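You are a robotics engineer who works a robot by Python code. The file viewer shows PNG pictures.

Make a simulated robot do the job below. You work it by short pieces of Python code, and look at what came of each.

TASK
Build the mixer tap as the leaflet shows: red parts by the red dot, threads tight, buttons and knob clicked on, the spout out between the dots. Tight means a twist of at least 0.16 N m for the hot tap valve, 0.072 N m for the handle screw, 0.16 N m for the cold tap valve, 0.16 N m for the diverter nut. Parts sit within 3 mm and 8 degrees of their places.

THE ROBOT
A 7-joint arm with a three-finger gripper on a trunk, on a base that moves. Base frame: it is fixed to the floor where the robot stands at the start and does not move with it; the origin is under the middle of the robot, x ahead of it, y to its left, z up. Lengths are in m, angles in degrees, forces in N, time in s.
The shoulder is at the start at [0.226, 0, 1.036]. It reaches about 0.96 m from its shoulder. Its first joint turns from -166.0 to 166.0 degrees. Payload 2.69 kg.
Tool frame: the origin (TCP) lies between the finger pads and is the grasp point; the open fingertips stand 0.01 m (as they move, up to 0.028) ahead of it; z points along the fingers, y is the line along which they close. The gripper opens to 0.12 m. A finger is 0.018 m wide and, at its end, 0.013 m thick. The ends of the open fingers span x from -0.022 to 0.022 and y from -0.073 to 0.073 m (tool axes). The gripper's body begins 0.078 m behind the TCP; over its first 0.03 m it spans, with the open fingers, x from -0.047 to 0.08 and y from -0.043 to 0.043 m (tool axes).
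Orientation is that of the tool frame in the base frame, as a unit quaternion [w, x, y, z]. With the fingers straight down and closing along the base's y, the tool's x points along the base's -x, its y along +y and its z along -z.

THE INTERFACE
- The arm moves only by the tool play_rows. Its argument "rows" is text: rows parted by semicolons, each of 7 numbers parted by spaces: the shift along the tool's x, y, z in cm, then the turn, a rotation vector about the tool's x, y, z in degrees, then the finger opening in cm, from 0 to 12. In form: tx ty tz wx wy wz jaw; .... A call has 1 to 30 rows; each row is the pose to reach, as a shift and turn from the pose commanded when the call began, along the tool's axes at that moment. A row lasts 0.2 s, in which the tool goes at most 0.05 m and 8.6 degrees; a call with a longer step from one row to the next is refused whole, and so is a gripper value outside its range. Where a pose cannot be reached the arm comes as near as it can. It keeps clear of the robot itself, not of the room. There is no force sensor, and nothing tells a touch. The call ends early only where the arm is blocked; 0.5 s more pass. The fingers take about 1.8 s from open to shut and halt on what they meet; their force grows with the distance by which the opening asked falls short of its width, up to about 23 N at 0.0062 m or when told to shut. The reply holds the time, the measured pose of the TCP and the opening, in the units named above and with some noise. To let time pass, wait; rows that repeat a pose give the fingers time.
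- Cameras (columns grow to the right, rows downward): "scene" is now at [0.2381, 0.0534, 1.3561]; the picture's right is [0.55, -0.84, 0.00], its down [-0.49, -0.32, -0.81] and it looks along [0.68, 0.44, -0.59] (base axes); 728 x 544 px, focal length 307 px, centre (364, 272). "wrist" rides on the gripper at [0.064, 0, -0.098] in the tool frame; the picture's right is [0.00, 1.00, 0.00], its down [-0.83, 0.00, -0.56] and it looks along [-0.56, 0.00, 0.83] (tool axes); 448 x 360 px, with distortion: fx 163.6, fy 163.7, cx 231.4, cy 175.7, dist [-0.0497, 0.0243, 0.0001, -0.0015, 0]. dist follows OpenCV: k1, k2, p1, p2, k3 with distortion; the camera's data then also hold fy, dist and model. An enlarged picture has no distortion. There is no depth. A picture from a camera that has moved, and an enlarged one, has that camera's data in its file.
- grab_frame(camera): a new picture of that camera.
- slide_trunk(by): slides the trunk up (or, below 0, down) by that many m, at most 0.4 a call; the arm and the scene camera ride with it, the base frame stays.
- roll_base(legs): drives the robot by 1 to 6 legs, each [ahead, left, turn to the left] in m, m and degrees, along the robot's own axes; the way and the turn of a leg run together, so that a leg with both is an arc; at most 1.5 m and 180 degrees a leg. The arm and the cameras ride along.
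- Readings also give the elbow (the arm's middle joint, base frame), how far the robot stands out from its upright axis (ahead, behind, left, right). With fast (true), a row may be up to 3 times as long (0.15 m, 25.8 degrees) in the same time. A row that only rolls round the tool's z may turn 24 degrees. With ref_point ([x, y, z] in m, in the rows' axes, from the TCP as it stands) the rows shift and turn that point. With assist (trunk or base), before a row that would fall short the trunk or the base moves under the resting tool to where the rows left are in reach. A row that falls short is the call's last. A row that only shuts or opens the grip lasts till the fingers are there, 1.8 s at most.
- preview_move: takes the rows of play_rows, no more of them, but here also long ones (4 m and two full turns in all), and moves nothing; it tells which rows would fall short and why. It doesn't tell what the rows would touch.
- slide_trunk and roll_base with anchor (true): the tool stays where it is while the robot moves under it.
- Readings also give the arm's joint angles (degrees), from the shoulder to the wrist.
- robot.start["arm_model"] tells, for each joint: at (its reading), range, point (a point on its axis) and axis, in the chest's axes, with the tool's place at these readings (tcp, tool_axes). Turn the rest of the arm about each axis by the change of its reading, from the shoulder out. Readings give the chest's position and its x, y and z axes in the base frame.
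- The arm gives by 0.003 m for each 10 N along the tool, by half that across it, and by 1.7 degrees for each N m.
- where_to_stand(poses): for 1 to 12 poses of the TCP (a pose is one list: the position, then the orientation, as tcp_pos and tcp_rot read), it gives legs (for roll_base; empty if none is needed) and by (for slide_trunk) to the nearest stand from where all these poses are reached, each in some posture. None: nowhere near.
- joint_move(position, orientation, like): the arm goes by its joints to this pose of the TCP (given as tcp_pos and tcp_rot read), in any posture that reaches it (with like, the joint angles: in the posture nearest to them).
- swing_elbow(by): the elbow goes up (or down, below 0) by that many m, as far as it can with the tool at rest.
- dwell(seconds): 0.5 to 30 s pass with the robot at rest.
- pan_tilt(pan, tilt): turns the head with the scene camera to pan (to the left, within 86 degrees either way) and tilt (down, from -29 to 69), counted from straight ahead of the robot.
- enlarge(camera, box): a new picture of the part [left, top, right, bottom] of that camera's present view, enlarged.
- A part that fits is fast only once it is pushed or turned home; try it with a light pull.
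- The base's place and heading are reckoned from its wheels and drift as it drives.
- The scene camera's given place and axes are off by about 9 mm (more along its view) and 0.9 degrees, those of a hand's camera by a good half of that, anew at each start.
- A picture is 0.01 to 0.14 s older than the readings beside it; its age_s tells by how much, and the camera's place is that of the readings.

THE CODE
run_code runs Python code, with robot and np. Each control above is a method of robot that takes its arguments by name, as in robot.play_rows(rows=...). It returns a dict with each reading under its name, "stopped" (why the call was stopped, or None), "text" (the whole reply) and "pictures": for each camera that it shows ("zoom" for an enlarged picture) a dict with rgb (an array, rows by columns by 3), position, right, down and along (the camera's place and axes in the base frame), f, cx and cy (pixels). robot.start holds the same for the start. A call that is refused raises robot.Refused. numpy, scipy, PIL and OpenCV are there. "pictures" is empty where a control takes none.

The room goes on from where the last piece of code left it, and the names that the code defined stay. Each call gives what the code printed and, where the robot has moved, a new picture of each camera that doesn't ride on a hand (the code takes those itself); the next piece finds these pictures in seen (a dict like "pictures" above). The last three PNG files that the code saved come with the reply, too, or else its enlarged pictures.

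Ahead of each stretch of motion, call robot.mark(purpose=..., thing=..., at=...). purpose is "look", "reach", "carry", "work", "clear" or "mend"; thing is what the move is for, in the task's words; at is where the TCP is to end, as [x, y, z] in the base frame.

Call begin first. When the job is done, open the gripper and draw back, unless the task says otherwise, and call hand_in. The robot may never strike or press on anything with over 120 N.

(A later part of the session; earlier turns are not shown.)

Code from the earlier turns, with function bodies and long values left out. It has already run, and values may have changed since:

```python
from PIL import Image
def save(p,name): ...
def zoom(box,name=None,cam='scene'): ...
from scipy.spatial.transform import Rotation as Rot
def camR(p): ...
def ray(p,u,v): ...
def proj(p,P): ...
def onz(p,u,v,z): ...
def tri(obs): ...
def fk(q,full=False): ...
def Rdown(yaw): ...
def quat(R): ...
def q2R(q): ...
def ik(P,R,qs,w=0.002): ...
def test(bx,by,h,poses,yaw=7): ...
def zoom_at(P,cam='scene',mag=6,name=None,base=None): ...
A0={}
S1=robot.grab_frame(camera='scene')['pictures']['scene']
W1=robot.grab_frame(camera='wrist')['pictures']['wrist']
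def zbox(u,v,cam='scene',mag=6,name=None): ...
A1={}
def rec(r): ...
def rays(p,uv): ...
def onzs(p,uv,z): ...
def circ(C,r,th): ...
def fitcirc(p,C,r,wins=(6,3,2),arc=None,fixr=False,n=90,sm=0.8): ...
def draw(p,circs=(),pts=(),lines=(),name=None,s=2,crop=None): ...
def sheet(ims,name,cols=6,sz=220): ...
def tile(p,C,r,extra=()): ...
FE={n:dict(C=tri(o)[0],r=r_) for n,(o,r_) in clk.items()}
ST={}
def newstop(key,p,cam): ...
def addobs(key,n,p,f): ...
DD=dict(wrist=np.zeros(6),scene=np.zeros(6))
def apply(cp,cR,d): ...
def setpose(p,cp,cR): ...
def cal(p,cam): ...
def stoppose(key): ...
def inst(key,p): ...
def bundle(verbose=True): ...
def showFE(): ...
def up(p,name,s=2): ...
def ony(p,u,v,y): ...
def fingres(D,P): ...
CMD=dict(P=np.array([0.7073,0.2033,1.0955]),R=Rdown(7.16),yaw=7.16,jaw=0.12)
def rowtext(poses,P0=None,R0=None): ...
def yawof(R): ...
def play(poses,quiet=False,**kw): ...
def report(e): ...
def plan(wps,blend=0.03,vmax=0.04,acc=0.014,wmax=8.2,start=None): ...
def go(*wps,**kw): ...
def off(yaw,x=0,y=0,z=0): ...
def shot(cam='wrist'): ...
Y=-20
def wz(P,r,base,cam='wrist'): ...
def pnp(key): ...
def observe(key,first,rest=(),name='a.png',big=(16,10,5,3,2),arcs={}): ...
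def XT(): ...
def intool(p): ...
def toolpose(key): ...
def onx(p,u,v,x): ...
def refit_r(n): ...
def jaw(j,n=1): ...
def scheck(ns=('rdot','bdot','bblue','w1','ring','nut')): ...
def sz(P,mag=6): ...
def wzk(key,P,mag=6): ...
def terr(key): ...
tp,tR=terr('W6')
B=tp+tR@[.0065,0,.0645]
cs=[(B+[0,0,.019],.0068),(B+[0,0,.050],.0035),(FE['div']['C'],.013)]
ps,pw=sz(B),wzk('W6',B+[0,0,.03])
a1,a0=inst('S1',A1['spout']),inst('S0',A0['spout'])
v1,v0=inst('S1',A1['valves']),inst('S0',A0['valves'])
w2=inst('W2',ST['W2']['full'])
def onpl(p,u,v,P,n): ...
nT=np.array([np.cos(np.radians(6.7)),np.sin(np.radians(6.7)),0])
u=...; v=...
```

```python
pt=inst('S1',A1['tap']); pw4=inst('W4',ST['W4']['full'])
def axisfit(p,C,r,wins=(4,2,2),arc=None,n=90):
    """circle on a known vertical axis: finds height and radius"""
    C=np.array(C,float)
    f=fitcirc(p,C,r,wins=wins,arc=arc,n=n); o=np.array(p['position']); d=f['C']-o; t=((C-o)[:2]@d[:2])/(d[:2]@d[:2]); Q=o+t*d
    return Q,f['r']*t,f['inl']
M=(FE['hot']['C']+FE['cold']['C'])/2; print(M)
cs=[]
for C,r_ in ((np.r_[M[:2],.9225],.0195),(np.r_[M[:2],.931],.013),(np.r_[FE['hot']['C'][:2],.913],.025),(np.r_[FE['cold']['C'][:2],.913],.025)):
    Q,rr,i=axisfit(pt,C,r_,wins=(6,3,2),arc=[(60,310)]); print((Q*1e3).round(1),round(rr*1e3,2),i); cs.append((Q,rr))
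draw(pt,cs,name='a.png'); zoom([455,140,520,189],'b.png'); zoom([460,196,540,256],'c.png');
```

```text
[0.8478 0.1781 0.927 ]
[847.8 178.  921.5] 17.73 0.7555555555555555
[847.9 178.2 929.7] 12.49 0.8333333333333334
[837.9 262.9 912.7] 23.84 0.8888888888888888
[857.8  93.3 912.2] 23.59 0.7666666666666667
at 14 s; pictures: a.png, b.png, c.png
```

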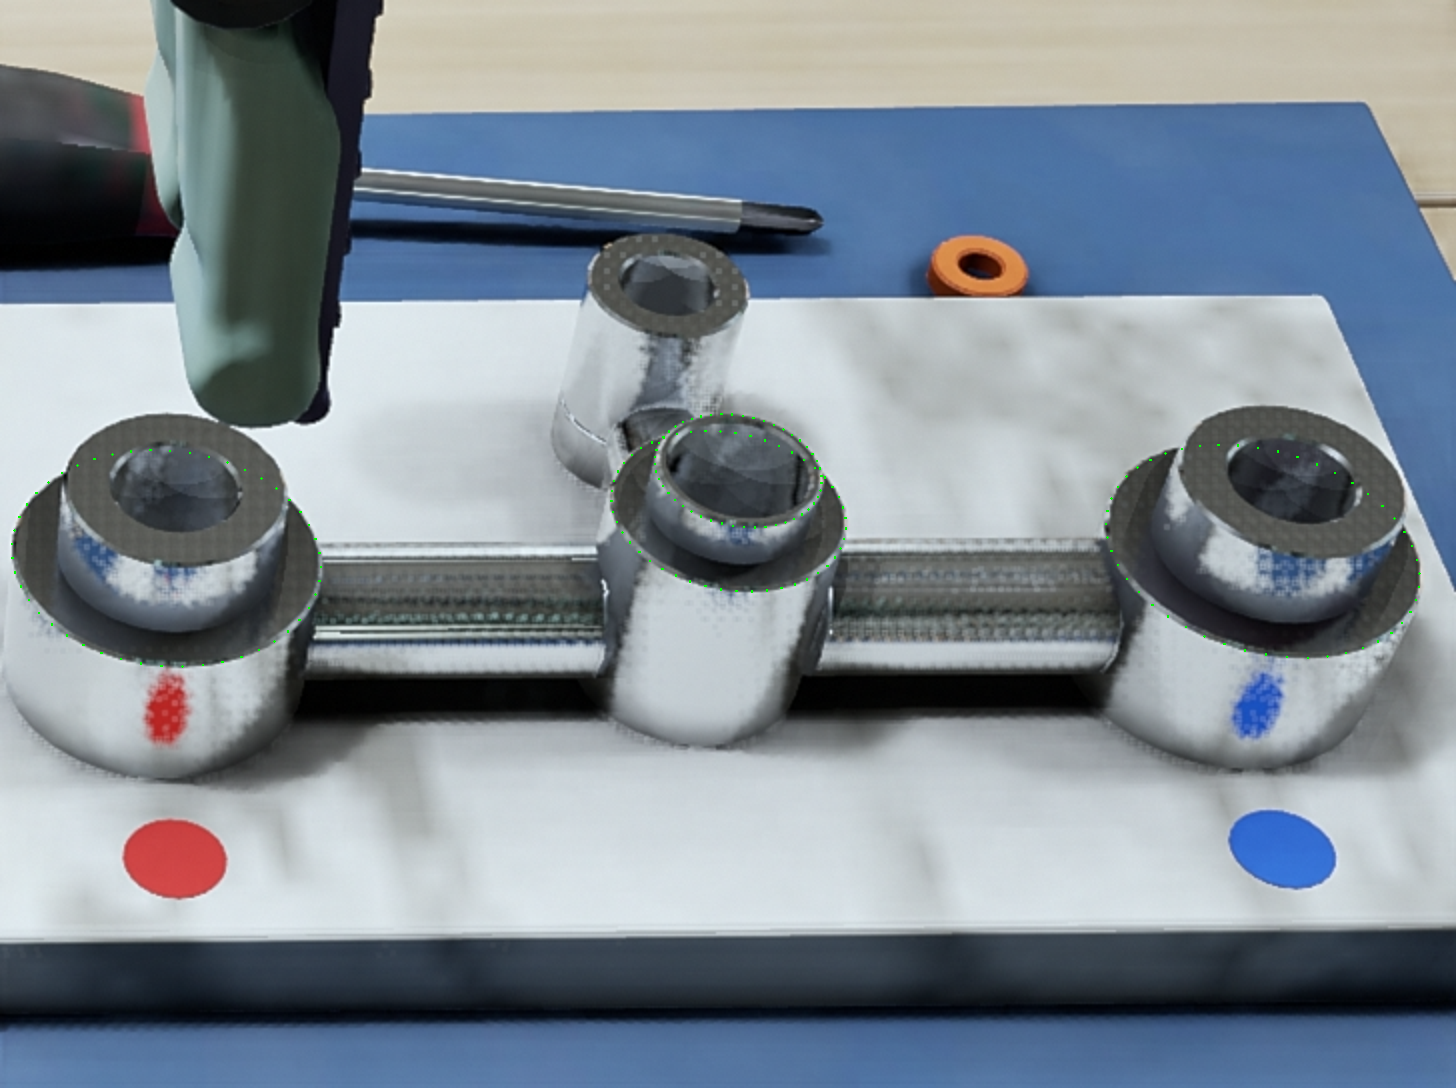

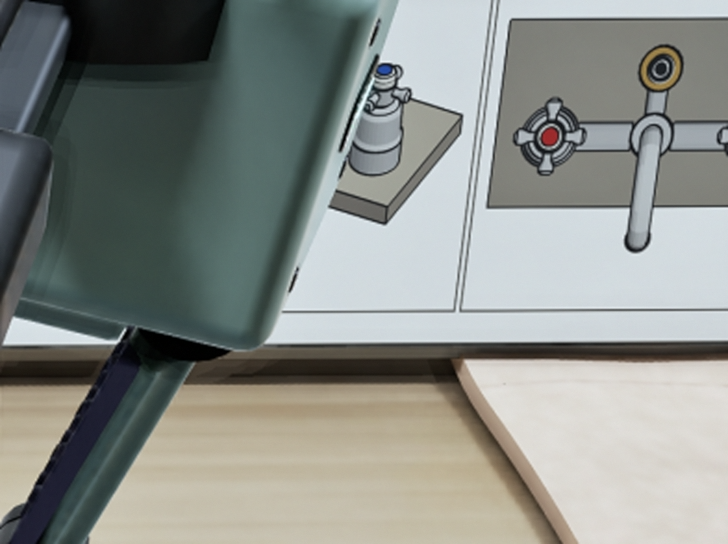

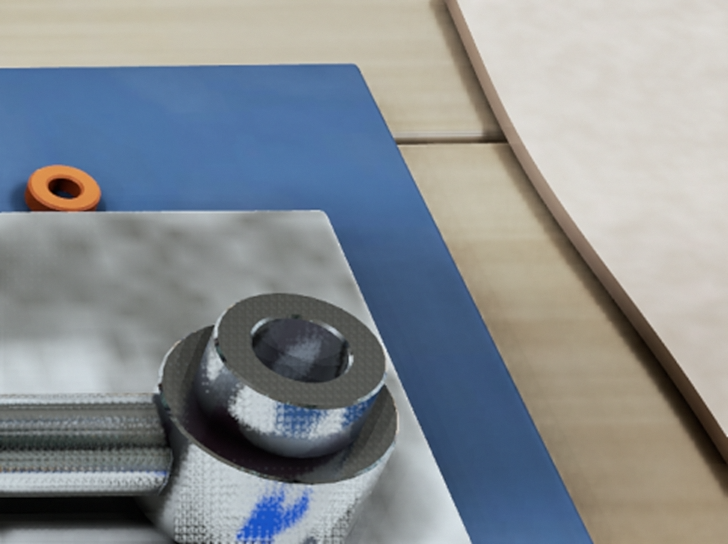

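```python
FE['mid']['C'][:2]=M[:2]
def tipz(w): return 0.0284-(0.08-np.sqrt(0.08**2-(w/2-0.009)**2))
ERR=np.array([.0014,-.0007,-.0006])
robot.mark(purpose='clear',thing='diverter pin',at=list(CMD['P']+[0,0,.04]))
P=CMD['P'].copy(); r=play([(P,CMD['R'],.018)],quiet=True)
N=FE['nut']['C'].copy(); Y=6.7; H=N+[0,0,.022+tipz(.05)]-ERR
robot.mark(purpose='reach',thing='diverter nut',at=list(N+[0,0,.017]))
r=go((np.r_[P[:2],1.005],-20,.025,.025),(np.r_[H[:2],.995],Y,.05),(H,Y,.05,.018),blend=.025)
up(shot(),'w.png',3); zoom_at(N+[0,0,.05],name='b.png',base=inst('S1',S1),mag=4);
```

```text
t 18.6 cmd [872.2 521.6 929.3] yaw 6.7 err [-1.1 -1.9 -0.3] camerr [ 0.6 -1.1 -0.4] rot [ 0.03 -0.2   0.43] w 50.4 q [  30.8  107.3  -87.    95.9  -72.6   91.1 -114.1]
at 19 s; pictures: scene, w.png, b.png
```

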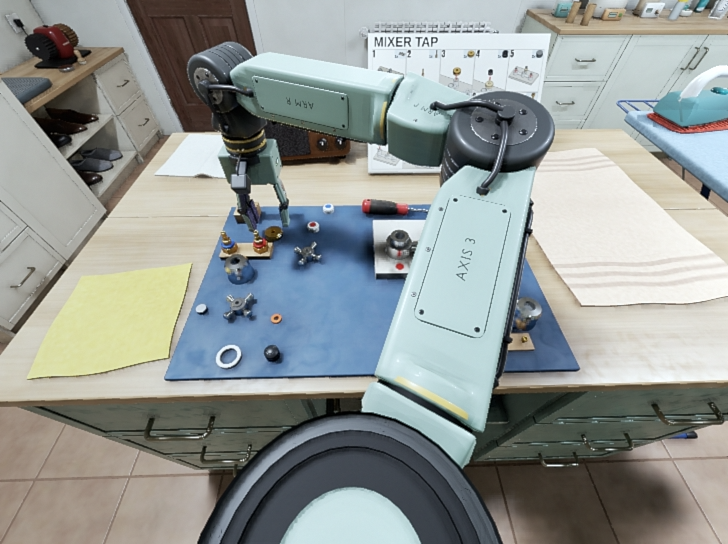

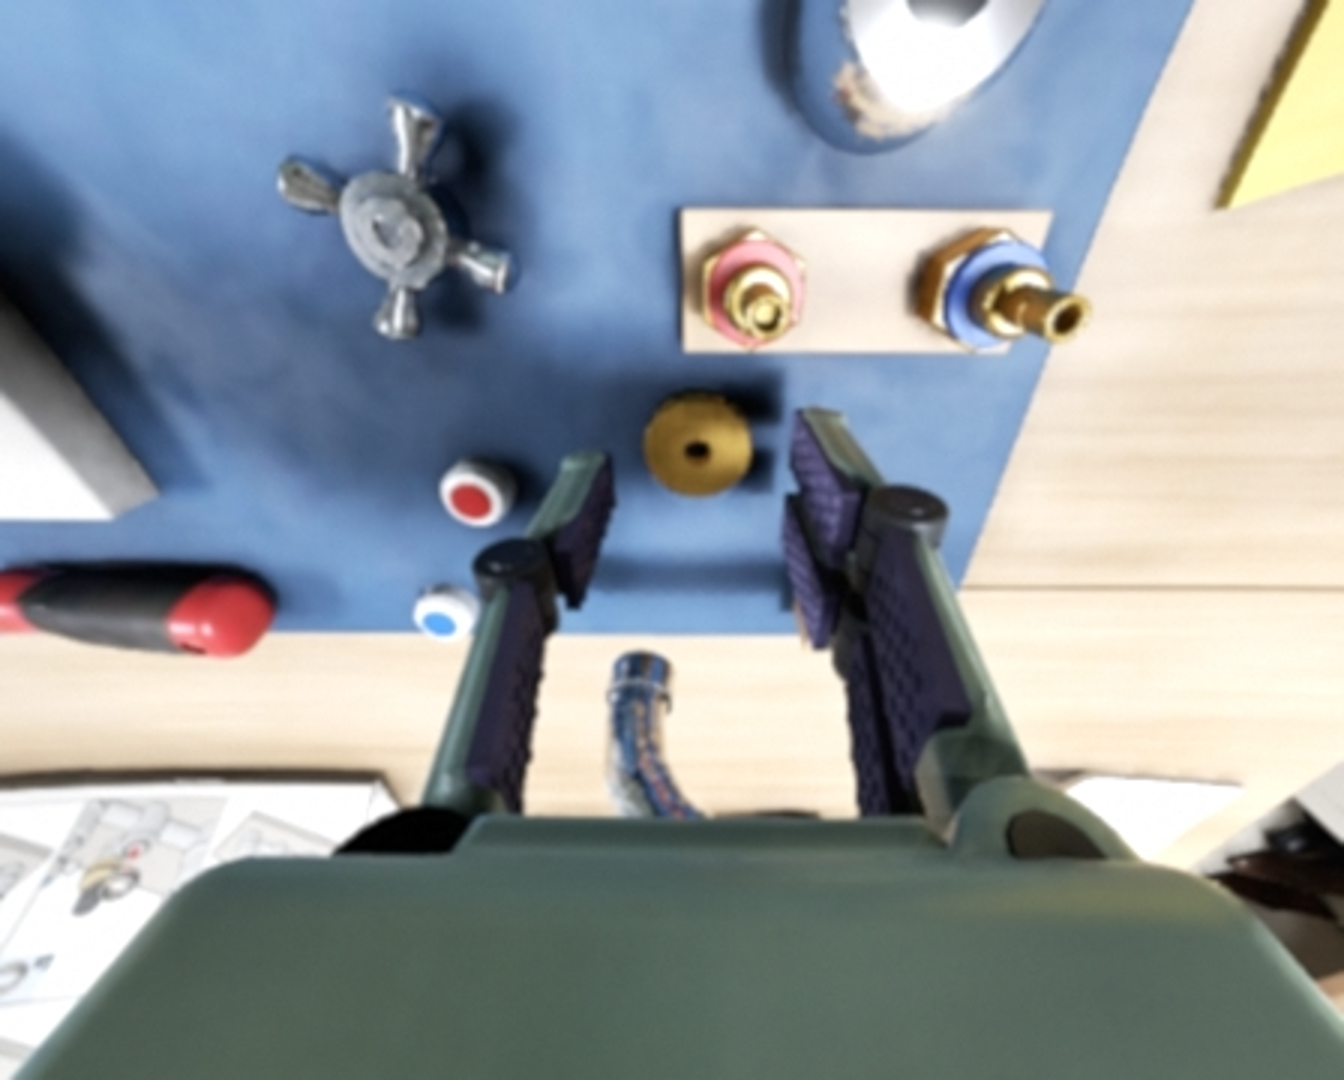

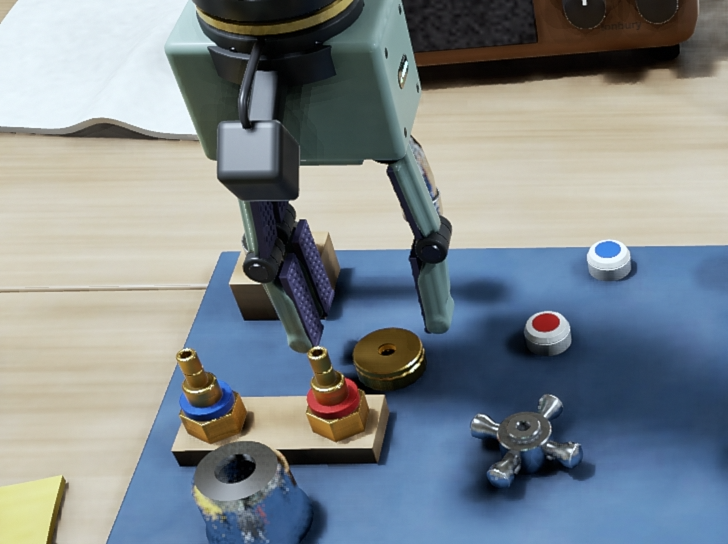

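```python
observe('W7',['bred','bblue','nut'],[]); 
K7={n:wzk('W7',P,m) for n,P,m in (('vr',[.822,.5286,.905],6),('vb',[.8146,.5883,.905],5),('h2',[.82,.44,.885],4),('aer',[.9367,.511,.935],6),('tips',CMD['P']-[0,0,.028],3.5))}
terr('W7')
sheet([(n,Image.fromarray(p['rgb']).crop((44,0,404,360))) for n,p in K7.items() if n!='tips'],'b.png',cols=2,sz=600); up(K7['tips'],'c.png')
```

```text
W7 {'bred': 0.4, 'bblue': 0.3, 'nut': 0.3} [0.79 0.02 0.15 1.09 1.39 1.71]
W7 tool-cmd [ 0.52 -0.15 -0.61] [ 0.14 -0.12  0.39]
at 19 s; pictures: a.png, b.png, c.png
```

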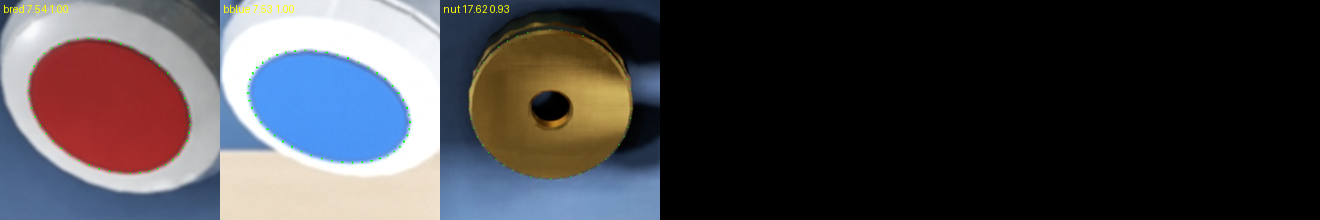

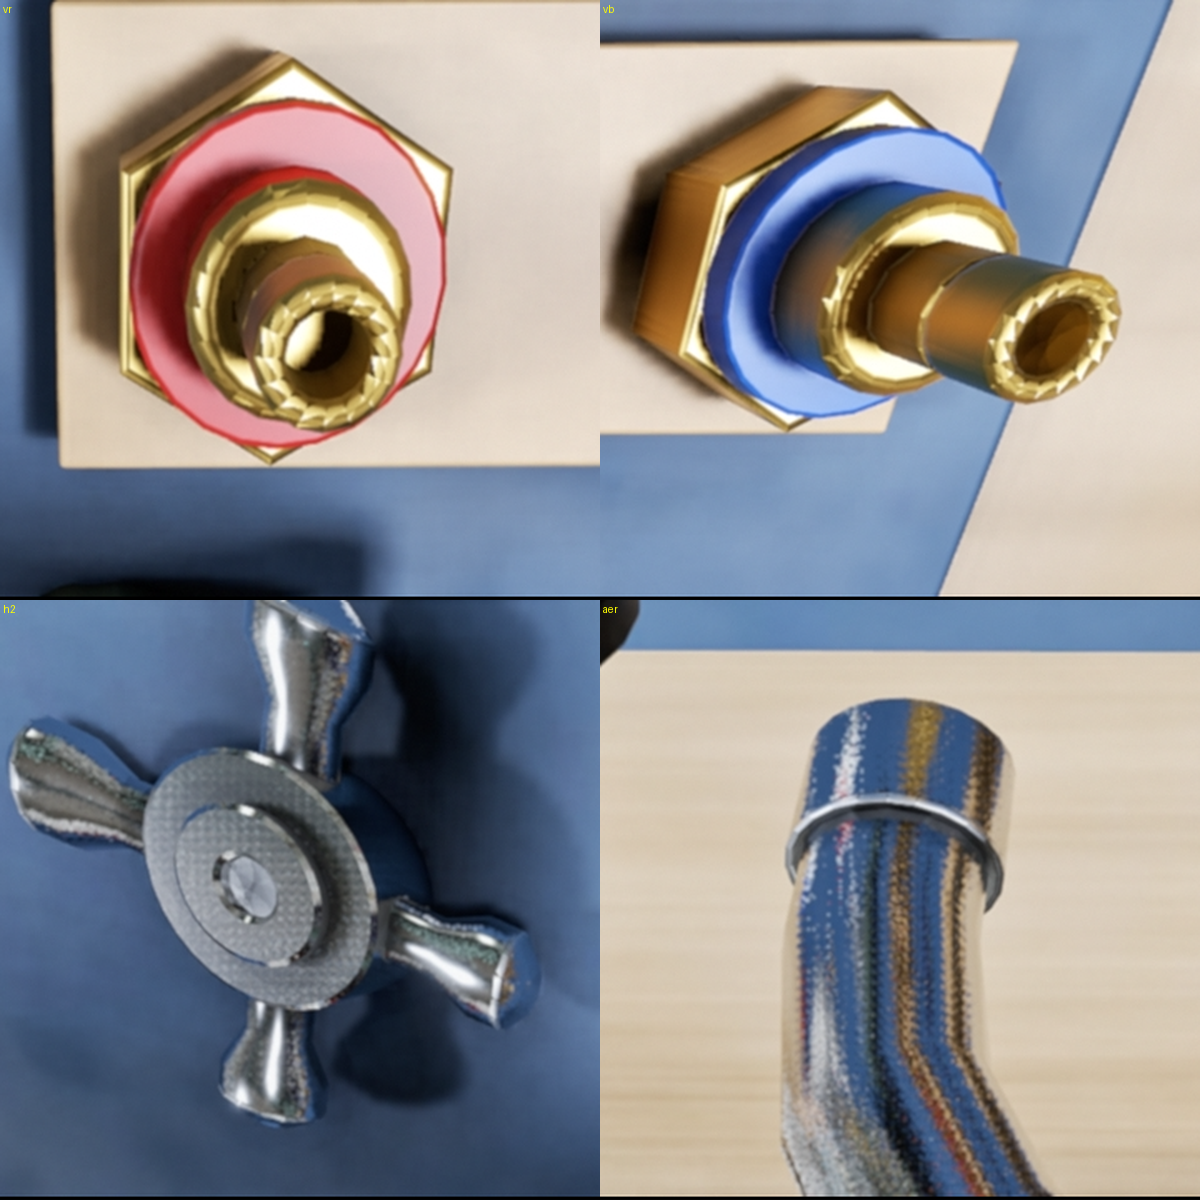

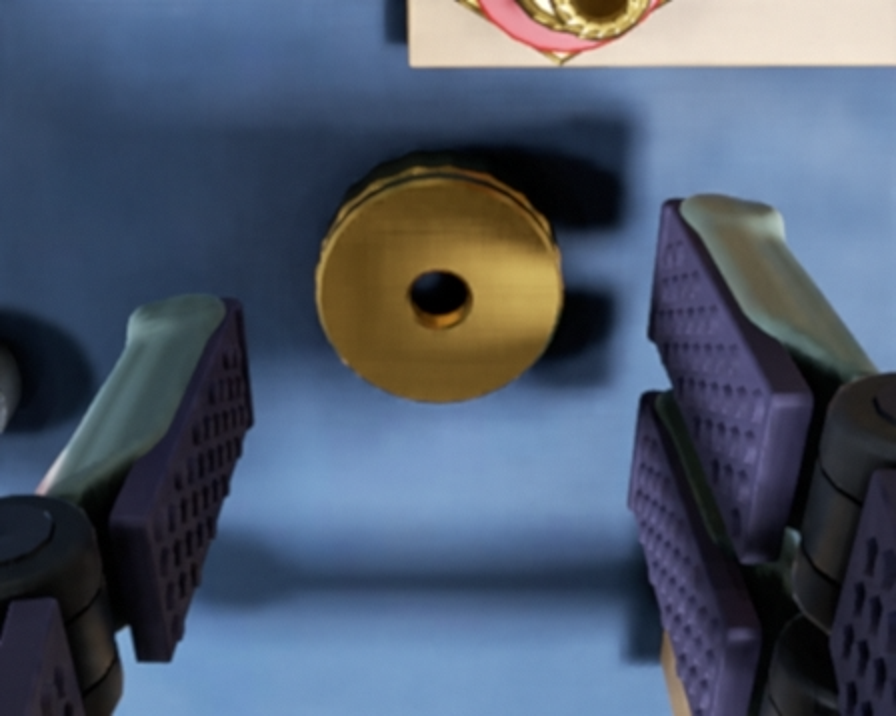

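```python
for (u,v),x in (((664,201),21.7),((648,336),4.3),((641,395),-4.3),((627,503),-21.7),((241,301),8.7),((255,421),-8.7)): print((onx(intool(K7['tips']),u/2,v/2,x/1e3)*1e3).round(1), tipz(.0504))
bundle(False); tp,tR=terr('W7'); ERR=tp-CMD['P']; N=FE['nut']['C'].copy(); print(N)
P=N+[0,0,-.008+tipz(.035)]+off(Y,0,-.0002)-ERR
r=play(plan([(P,Y,.044,.012)])+[(P,Rdown(Y),.026)]*2)
observe('W8',['bred'],['nut'],name='a.png',arcs=dict(nut=[(-40,50),(140,230)])); tp,tR=terr('W8'); print(tR.T@(N-tp))
up(wzk('W8',N,4),'b.png')
```

```text
[21.7 25.6 27.4] 0.026742581014413867
[ 4.3 25.4 27. ] 0.026742581014413867
[-4.3 25.4 27.1] 0.026742581014413867
[-21.7  25.3  27.4] 0.026742581014413867
[  8.7 -25.4  27.7] 0.026742581014413867
[ -8.7 -25.2  27.7] 0.026742581014413867
W7 tool-cmd [ 0.58 -0.62 -0.71] [ 0.08 -0.16  0.4 ]
[0.8735 0.5203 0.8804]
t 20.5 cmd [872.9 520.7 901. ] yaw 6.7 err [ 0.7  0.1 -0.1] camerr [ 1.4  0.3 -0.8] rot [-0.14 -0.15  0.43] w 35.2 q [  30.7  105.3  -89.2   97.   -74.8   89.  -113.5]
W8 {'bred': 0.1, 'nut': 0.1} [-0.88 -0.47  1.69  0.46  0.1   0.85]
W8 tool-cmd [ 1.98 -0.56 -2.45] [-0.11 -0.12  0.39]
[0.0014 0.0004 0.0182]
at 21 s; pictures: scene, a.png, b.png
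```

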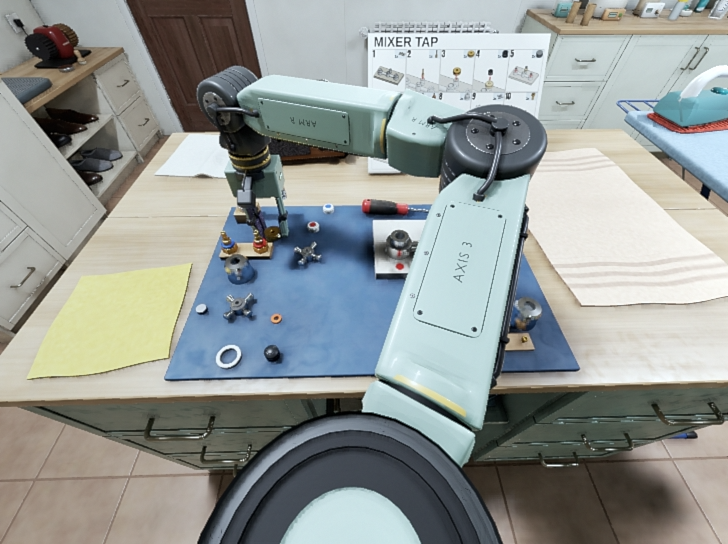

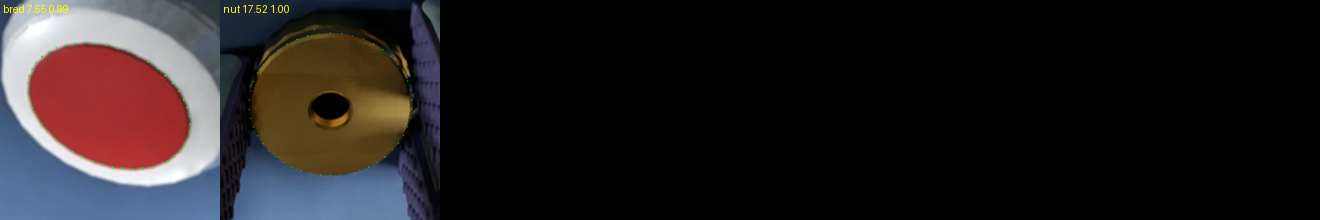

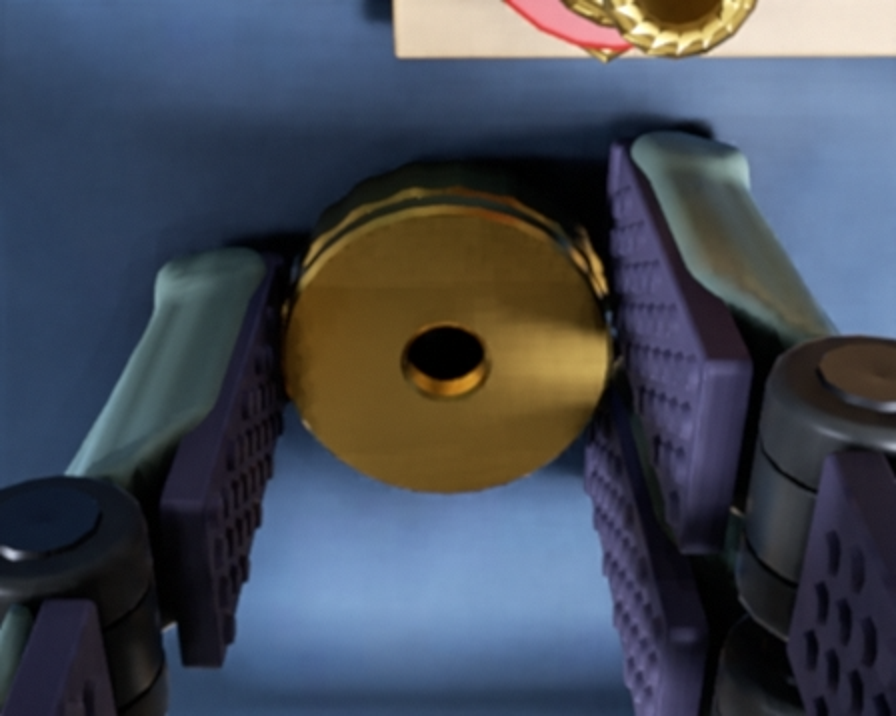

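```python
ST['W8']['obs'].pop('nut'); 
D0=FE['div']['C'].copy(); ERR=np.array([.0014,-.0008,-.0006])
NT=0.020; NH=0.0136
Pd=np.r_[D0[:2],0.9485+0.005+NH+NT]-ERR
robot.mark(purpose='carry',thing='diverter nut',at=list(Pd-[0,0,.033]))
P=CMD['P'].copy()
r=go((P+[0,0,.04],Y,.026,.02),(np.r_[P[:2]+[0,-.03],1.0],Y,.026),(np.r_[Pd[:2],1.003],Y,.026),(Pd,Y,.026,.012),blend=.025)
up(shot(),'w.png',2)
pw=intool(zbox(232,165,'wrist',5))
for z in (.019,.020,.021):
    f=fitcirc(pw,[0,0,z],.0176,wins=(8,4,2,2)); g=fitcirc(pw,[0,0,z],.0048,wins=(8,4,2,2)); print((f['C']*1e3).round(2),round(f['r']*1e3,2),(g['C']*1e3).round(2),round(g['r']*1e3,2))
draw(pw,[(f['C'],f['r']),(g['C'],g['r'])],name='a.png'); save(sz(D0+[0,0,.025]),'b.png')
```

```text
t 23.8 cmd [898.  185.3 987.7] yaw 6.7 err [-2.3  0.8  1.3] camerr [ 0.  -1.  -0.4] rot [-0.08 -0.14  0.33] w 35.2 q [  69.3  104.9  -75.7   95.5  -73.6  102.2 -149.9]
[ 0.93  0.55 19.  ] 17.27 [ 0.86  0.38 19.  ] 4.32
[ 0.36  0.56 20.  ] 17.41 [ 0.29  0.39 20.  ] 4.36
[-0.14  0.39 21.  ] 17.61 [-0.28  0.39 21.  ] 4.4
at 24 s; pictures: scene, w.png, a.png, b.png
```

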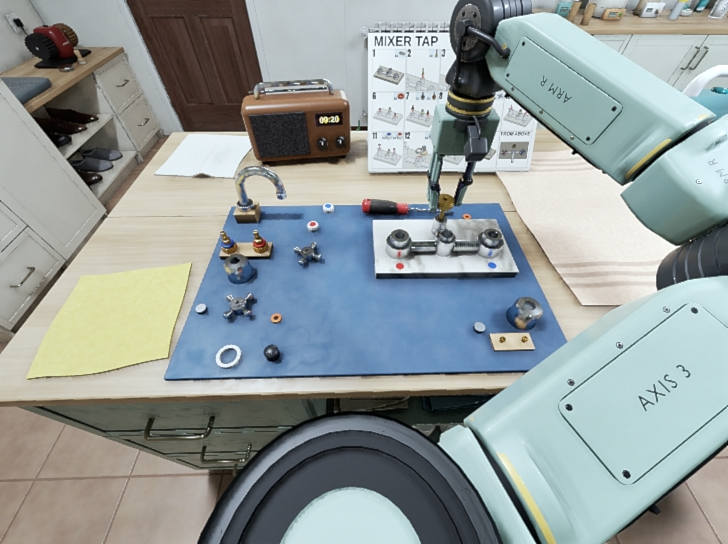

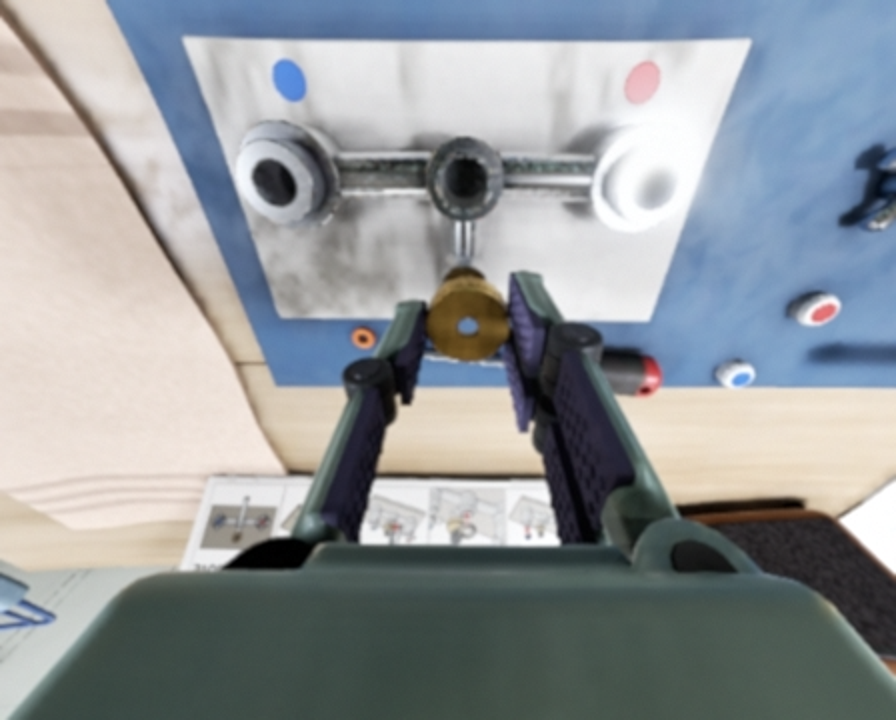

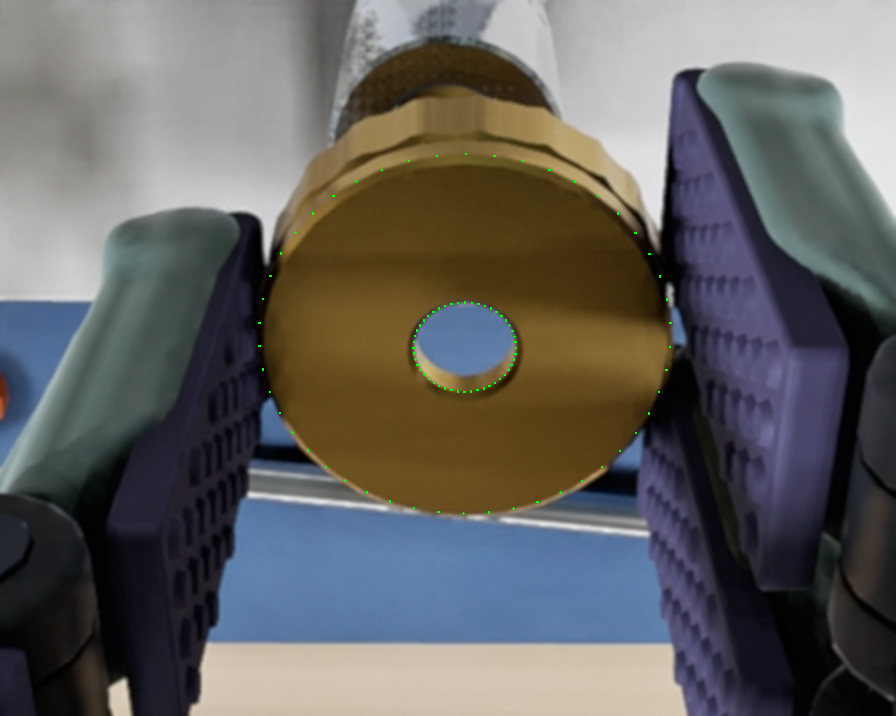

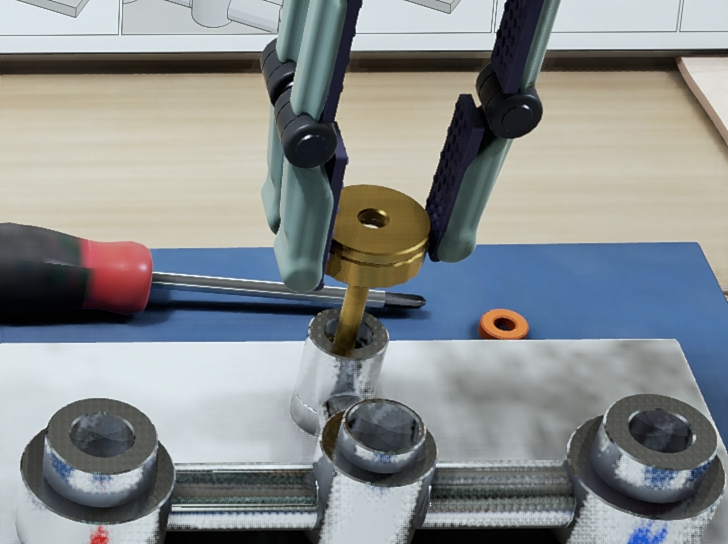

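```python
observe('W9',['bdot','rdot','bred','w2'],['bblue','cold'],name='a.png'); bundle(False); tp,tR=terr('W9'); print(scheck())
def both(key,C,r,arcw=None,arcs=None,wins=(6,3,2,2),name='b.png',magw=6):
    pw,ps=wzk(key,C,magw),sz(C); f=fitcirc(pw,C,r,wins=wins,arc=arcw); g=fitcirc(ps,C,r,wins=(4,2,2),arc=arcs)
    P,e=tri([(pw,*f['uv']),(ps,*g['uv'])]); f=fitcirc(pw,P,r,wins=(2,2),arc=arcw); g=fitcirc(ps,P,r,wins=(2,2),arc=arcs)
    P,e=tri([(pw,*f['uv']),(ps,*g['uv'])]); print('centre',(P*1e3).round(2),e,'r',round(f['r']*1e3,2),round(g['r']*1e3,2),'inl',round(f['inl'],2),round(g['inl'],2))
    if name: sheet([('w',tile(pw,f['C'],f['r'])),('s',tile(ps,g['C'],g['r']))],name,cols=2,sz=420)
    return P
D0=FE['div']['C'].copy()
C=both('W9',tp+tR@[.0003,.0004,.020],.0047); print(C-D0,tR.T@(C-tp))
C=both('W9',tp+tR@[.0003,.0004,.020],.0174,arcs=[(-60,10),(170,290)],name='c.png',magw=5); print(C-D0,tR.T@(C-tp))
```

```text
W9 {'bdot': 0.0, 'rdot': 0.7, 'bred': 0.4, 'w2': 0.9, 'bblue': 0.3, 'cold': 3.1} [ 1.41  0.5  -0.31  0.18 -0.32 -2.03]
W9 tool-cmd [0.05 0.04 0.06] [-0.13 -0.16  0.4 ]
{'rdot': array([-0.1,  0. ]), 'bdot': array([-0. ,  0.3]), 'bblue': array([-0.3, -0.2]), 'w1': array([-0.2,  0.3]), 'ring': array([-0.2,  0.1])}
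centre [897.13 185.83 969.15] [0.0, 0.0] r 4.5 4.81 inl 0.62 0.88
[-0.0024  0.0016  0.0472] [0.0009 0.0007 0.0186]
centre [897.69 185.92 968.  ] [0.2, 0.2] r 17.38 17.83 inl 0.7 0.94
[-0.0018  0.0017  0.046 ] [0.0004 0.0007 0.0198]
at 24 s; pictures: a.png, b.png, c.png
```

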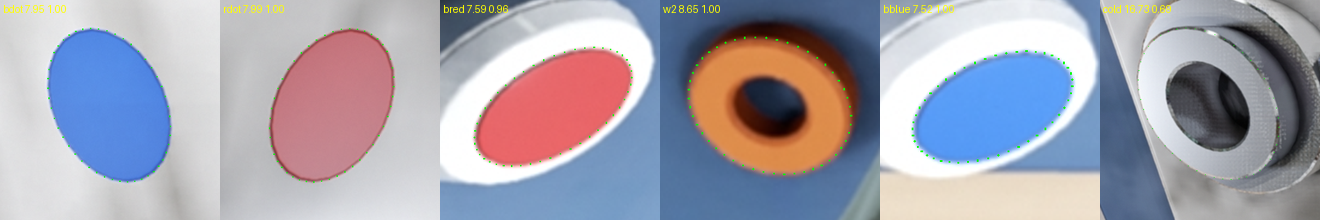

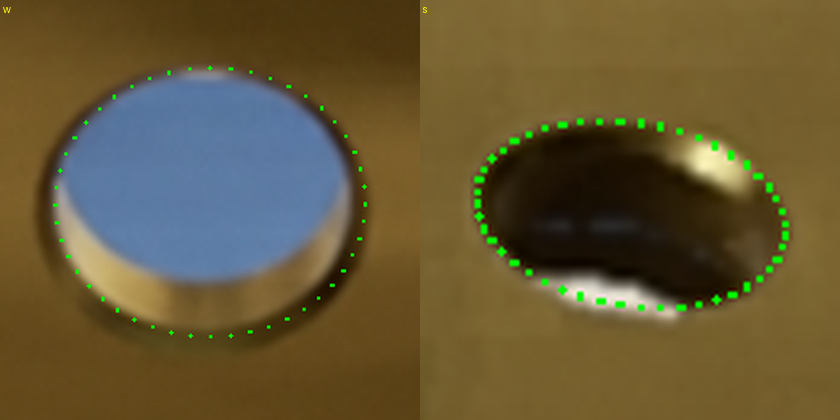

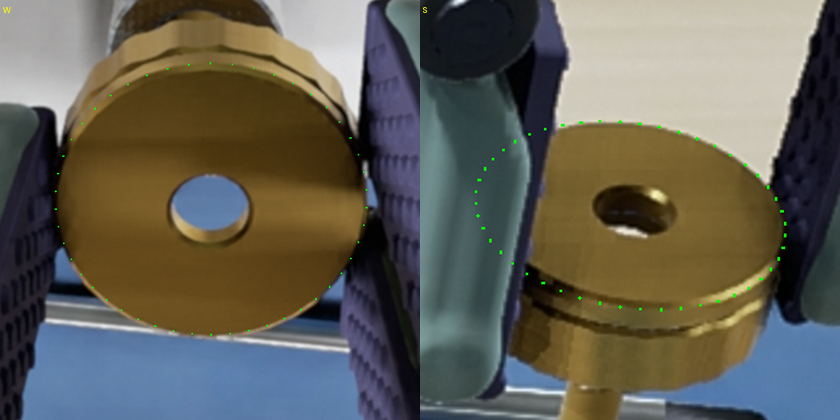

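```python
ST['W9']['obs'].pop('cold',None)
NC=np.array([.0004,.0005,.0198])
P=CMD['P']+[.0018,-.0015,0]
r=go((P-[0,0,.008],Y,.026,.006),(P-[0,0,.028],Y,.026,.007))
observe('W10',['bdot','rdot','bred','w2'],['bblue'],name='a.png'); tp,tR=terr('W10'); print((tp+tR@NC-D0)*1e3)
up(wzk('W10',tp+tR@NC,5),'b.png'); save(sz(D0+[0,0,.01]),'c.png')
```

```text
t 25.1 cmd [899.8 183.8 959.7] yaw 6.7 err [ 0.3 -0.6  1.1] camerr [1.9 0.9 1.4] rot [-0.11 -0.11  0.43] w 35.2 q [  69.4  102.9  -77.8   96.7  -75.8  100.3 -149.8]
W10 {'bdot': 0.1, 'rdot': 0.2, 'bred': 0.2, 'w2': 0.5, 'bblue': 0.2} [-0.92 -0.35  0.65 -0.06 -0.79 -0.27]
W10 tool-cmd [ 2.08 -0.1   0.69] [-0.15 -0.12  0.42]
[ 1.9443 -0.2003 18.5944]
at 25 s; pictures: scene, a.png, b.png, c.png
```

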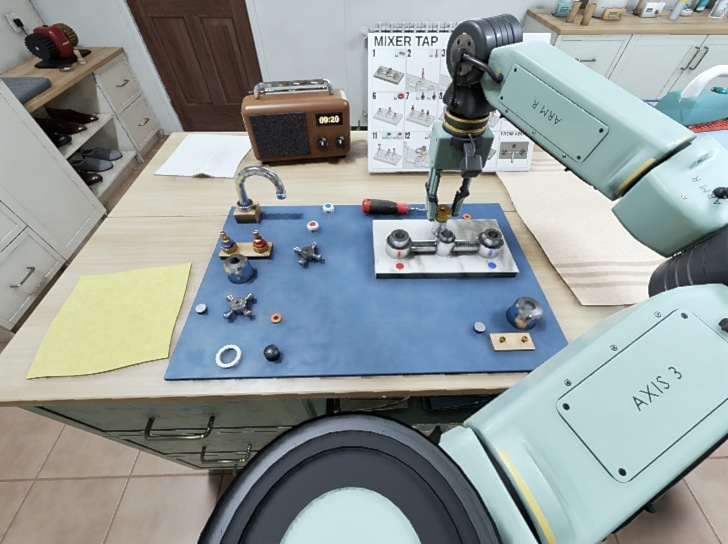

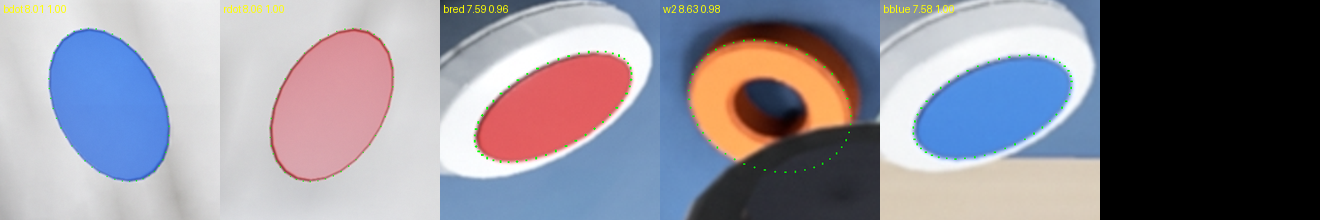

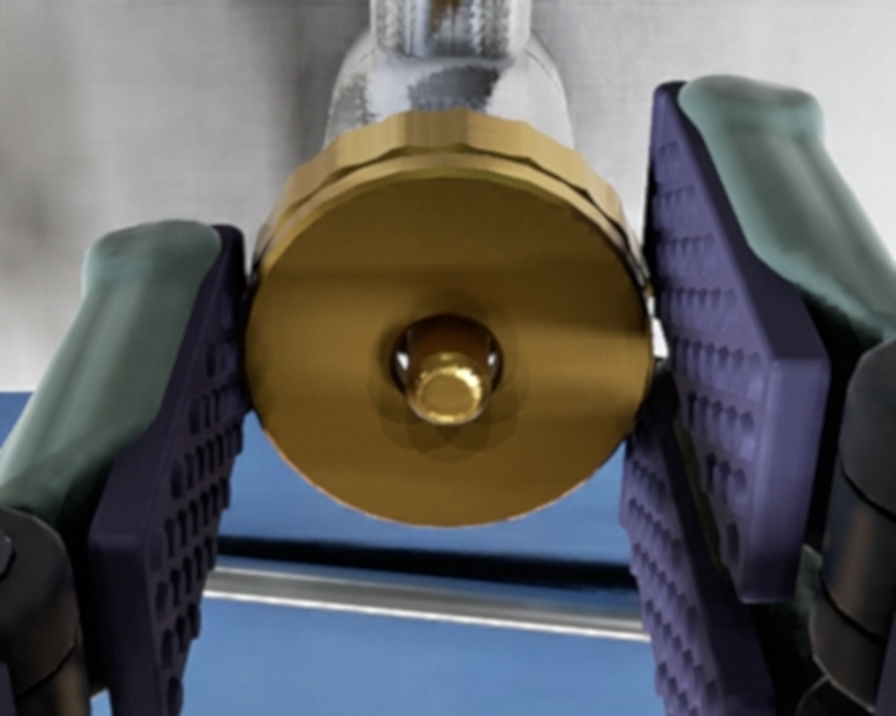

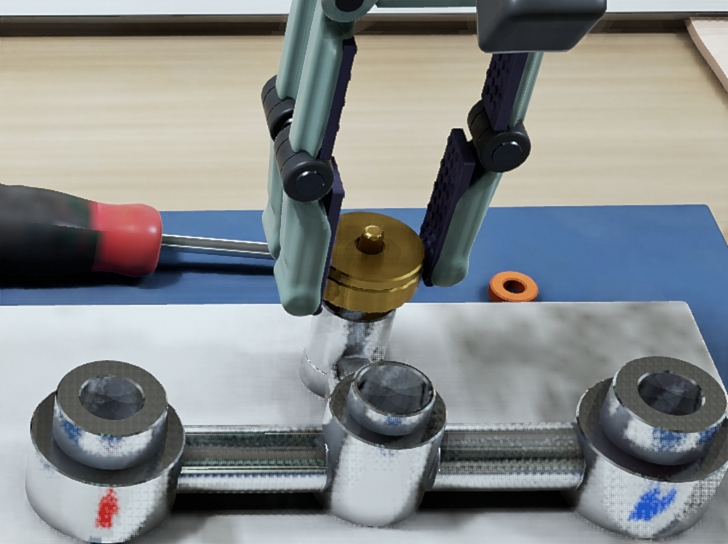

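```python
Rb=Rot.from_euler('z',7.158,degrees=True).as_matrix(); CH=np.array([0.3054,0.2801,1.0355])
def fkb(q):
    p,R=fk(np.array(q,float)); return Rb@p+CH,Rb@R
for k,s in ST.items():
    if 'log' in s:
        L=s['log']; p,R=fkb(L['q']); tp_,tR_=toolpose(k)
        print(k,'vis',((tp_-L['CP'])*1e3).round(1),Rot.from_matrix(tR_@L['CR'].T).as_rotvec(degrees=True).round(2),'fk',((p-L['CP'])*1e3).round(1),Rot.from_matrix(R@L['CR'].T).as_rotvec(degrees=True).round(2),'read',((L['p']-L['CP'])*1e3).round(1),L['q'])
```

```text
W2 vis [ 1.7 -1.4 -1.4] [0.17 0.   0.48] fk [ 0.4 -0.7 -0.8] [0.17 0.02 0.32] read [ 1.3 -1.  -0.8] [  56.9  112.   -80.1  104.6  -66.1   93.3 -102.8]
W3 vis [ 1.6 -0.9 -1.1] [ 0.07 -0.05  0.12] fk [ 0.9 -1.1 -0.3] [ 0.09 -0.02 -0.22] read [ 1.8 -0.5  0.4] [  57.3  109.1  -83.7  108.2  -69.9   89.7 -100.7]
W4 vis [ 2.1 -1.5 -1. ] [0.04 0.14 0.1 ] fk [ 0.7 -0.9 -0.5] [ 0.08  0.03 -0.07] read [ 0.3 -1.7 -0.1] [  69.   108.5  -78.6   92.7  -70.6   99.9 -125.5]
W5 vis [ 1.1 -0.9 -0.3] [-0.04  0.09  0.13] fk [-0.4 -1.   0.1] [ 0.01  0.01 -0.22] read [-0.6 -1.8 -0.2] [  69.7  106.4  -80.5   95.5  -72.6   97.5 -124.3]
W6 vis [ 1.5 -0.7  1.1] [0.05 0.03 0.2 ] fk [ 0.5 -0.   1.1] [ 0.06 -0.02 -0.11] read [-0.3 -0.1  2.5] [  69.5  106.1  -80.7   95.5  -72.9   97.3 -124.3]
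W7 vis [ 0.9 -0.6 -0.8] [ 0.09 -0.17  0.39] fk [-0.6 -0.6 -2.9] [-0.04 -0.11  0.28] read [-1.1 -1.9 -0.3] [  30.8  107.3  -87.    95.9  -72.6   91.1 -114.1]
W8 vis [ 1.   0.3 -1.1] [-0.13 -0.14  0.42] fk [-0.4  0.6 -2.9] [-0.1  -0.06  0.22] read [ 0.7  0.1 -0.1] [  30.7  105.3  -89.2   97.   -74.8   89.  -113.5]
W9 vis [0.1 0.  0.1] [-0.13 -0.16  0.4 ] fk [-1.4  1.  -0.1] [-0.09 -0.18  0.2 ] read [-2.3  0.8  1.3] [  69.3  104.9  -75.7   95.5  -73.6  102.2 -149.9]
W10 vis [ 2.1 -0.1  0.7] [-0.15 -0.12  0.42] fk [0.3 0.7 1. ] [-0.22 -0.14  0.21] read [ 0.3 -0.6  1.1] [  69.4  102.9  -77.8   96.7  -75.8  100.3 -149.8]
at 25 s; pictures: none, as the robot has not moved
```

```python
P=CMD['P']+[-.0018,.0001,0]
r=go((P-[0,0,.003],Y,.026,.003),(P-[0,0,.009],Y,.026,.003))
observe('W11',['bdot','rdot','bred'],['bblue'],name='a.png'); tp,tR=terr('W11'); print((tp+tR@NC-D0)*1e3)
def inhand(C,r,mag=5,arc=None,wins=(6,3,2,2)):
    u,v=proj(intool(W1),np.array(C)); pw=intool(zbox(u,v,'wrist',mag)); f=fitcirc(pw,C,r,wins=wins,arc=arc); print('in hand',(f['C']*1e3).round(2),'r',round(f['r']*1e3,2),round(f['inl'],2)); return pw,f
pw,f=inhand(NC,.0174); draw(pw,[(f['C'],f['r'])],name='b.png'); save(sz(D0+[0,0,.01]),'c.png')
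```

```text
t 26.2 cmd [898.  183.9 950.7] yaw 6.7 err [0.1 0.3 0.7] camerr [ 1.5  0.4 -0.5] rot [-0.09 -0.04  0.31] w 35.2 q [  69.8  102.1  -78.5   97.6  -76.4   99.5 -149.5]
W11 {'bdot': 0.1, 'rdot': 0.3, 'bred': 0.3, 'bblue': 0.2} [-0.68  0.38  0.16 -0.79 -0.14 -0.93]
W11 tool-cmd [ 2.03 -0.23 -0.33] [-0.12 -0.09  0.35]
[ 0.0874 -0.2194  8.574 ]
in hand [ 0.52  0.48 19.8 ] r 17.42 0.81
at 26 s; pictures: scene, a.png, b.png, c.png
```

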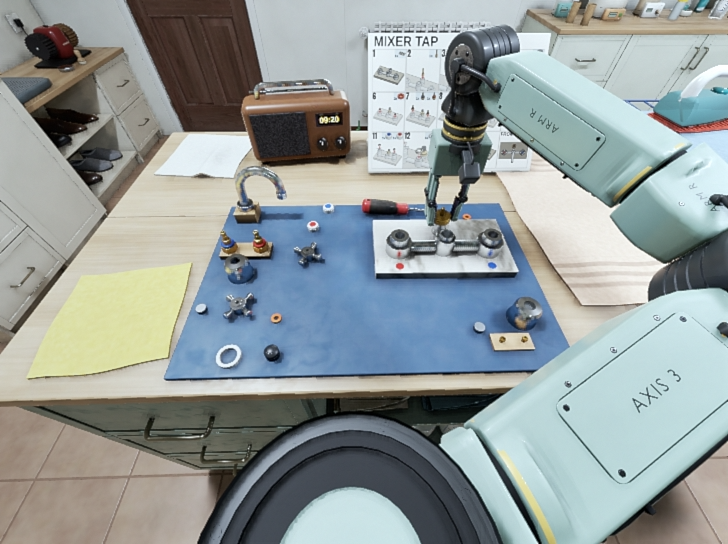

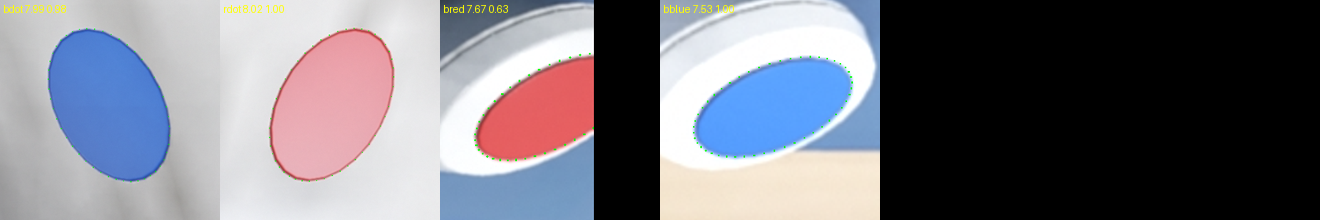

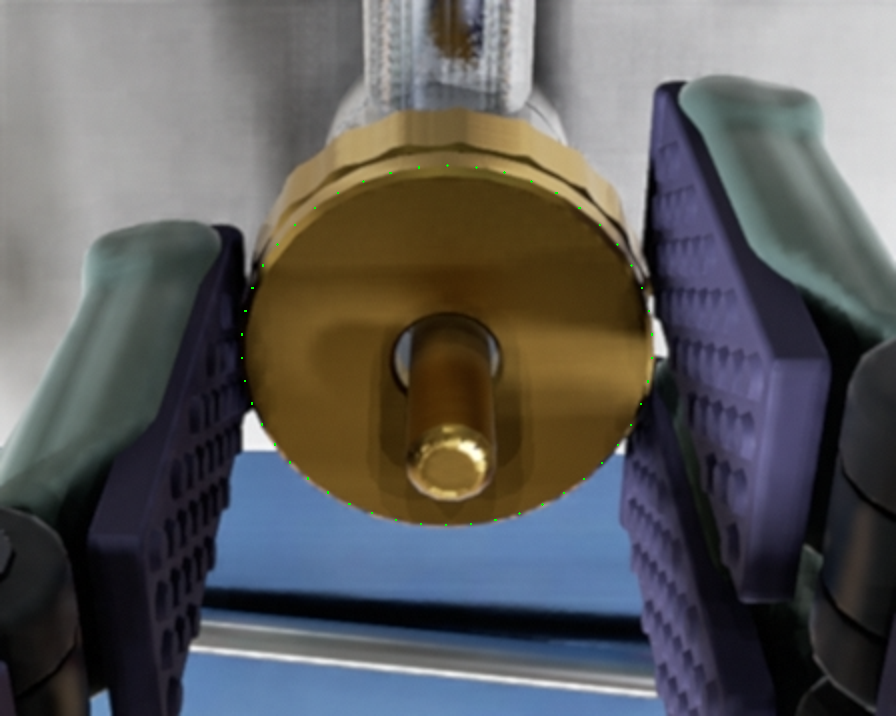

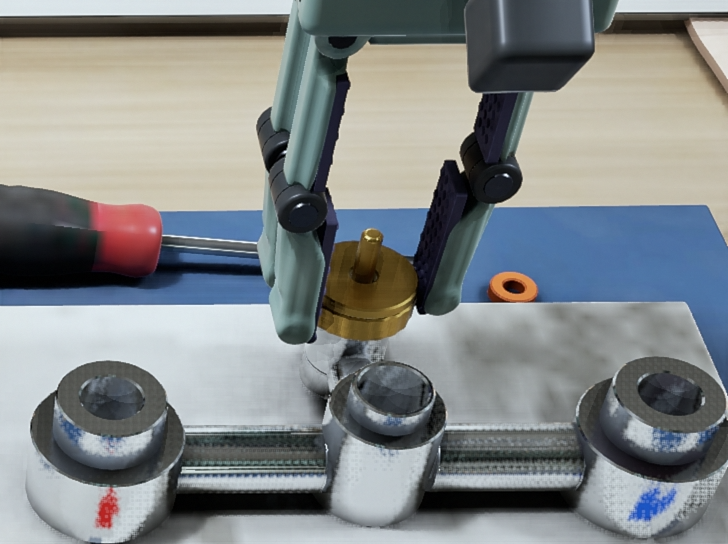

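```python
robot.mark(purpose='work',thing='diverter nut',at=list(CMD['P']-[0,0,.004]))
r=go((CMD['P']+[0,0.0001,-.004],Y,.026,.003))
observe('W12',['bdot','rdot'],['bblue','cold'],name='a.png'); tp,tR=terr('W12'); print((tp+tR@NC-D0)*1e3)
pw,f=inhand(NC,.0174); draw(pw,[(f['C'],f['r'])],name='b.png'); save(sz(D0+[0,0,.01]),'c.png')
```

```text
t 26.9 cmd [898.  184.  946.7] yaw 6.7 err [-1.  -0.1  3.3] camerr [ 0.8 -0.7  4.8] rot [-0.24 -0.39  0.44] w 34.8 q [  70.   102.   -78.5   98.1  -76.7   99.3 -149.2]
W12 {'bdot': 0.1, 'rdot': 0.1, 'bblue': 0.1, 'cold': 0.6} [ 0.4  -0.61  1.64 -0.1  -1.37  0.46]
W12 tool-cmd [ 1.24 -0.46  3.1 ] [-0.29 -0.4   0.37]
[-0.5891 -0.411   8.0081]
in hand [ 0.15  0.59 19.8 ] r 18.01 0.73
at 27 s; pictures: scene, a.png, b.png, c.png
```

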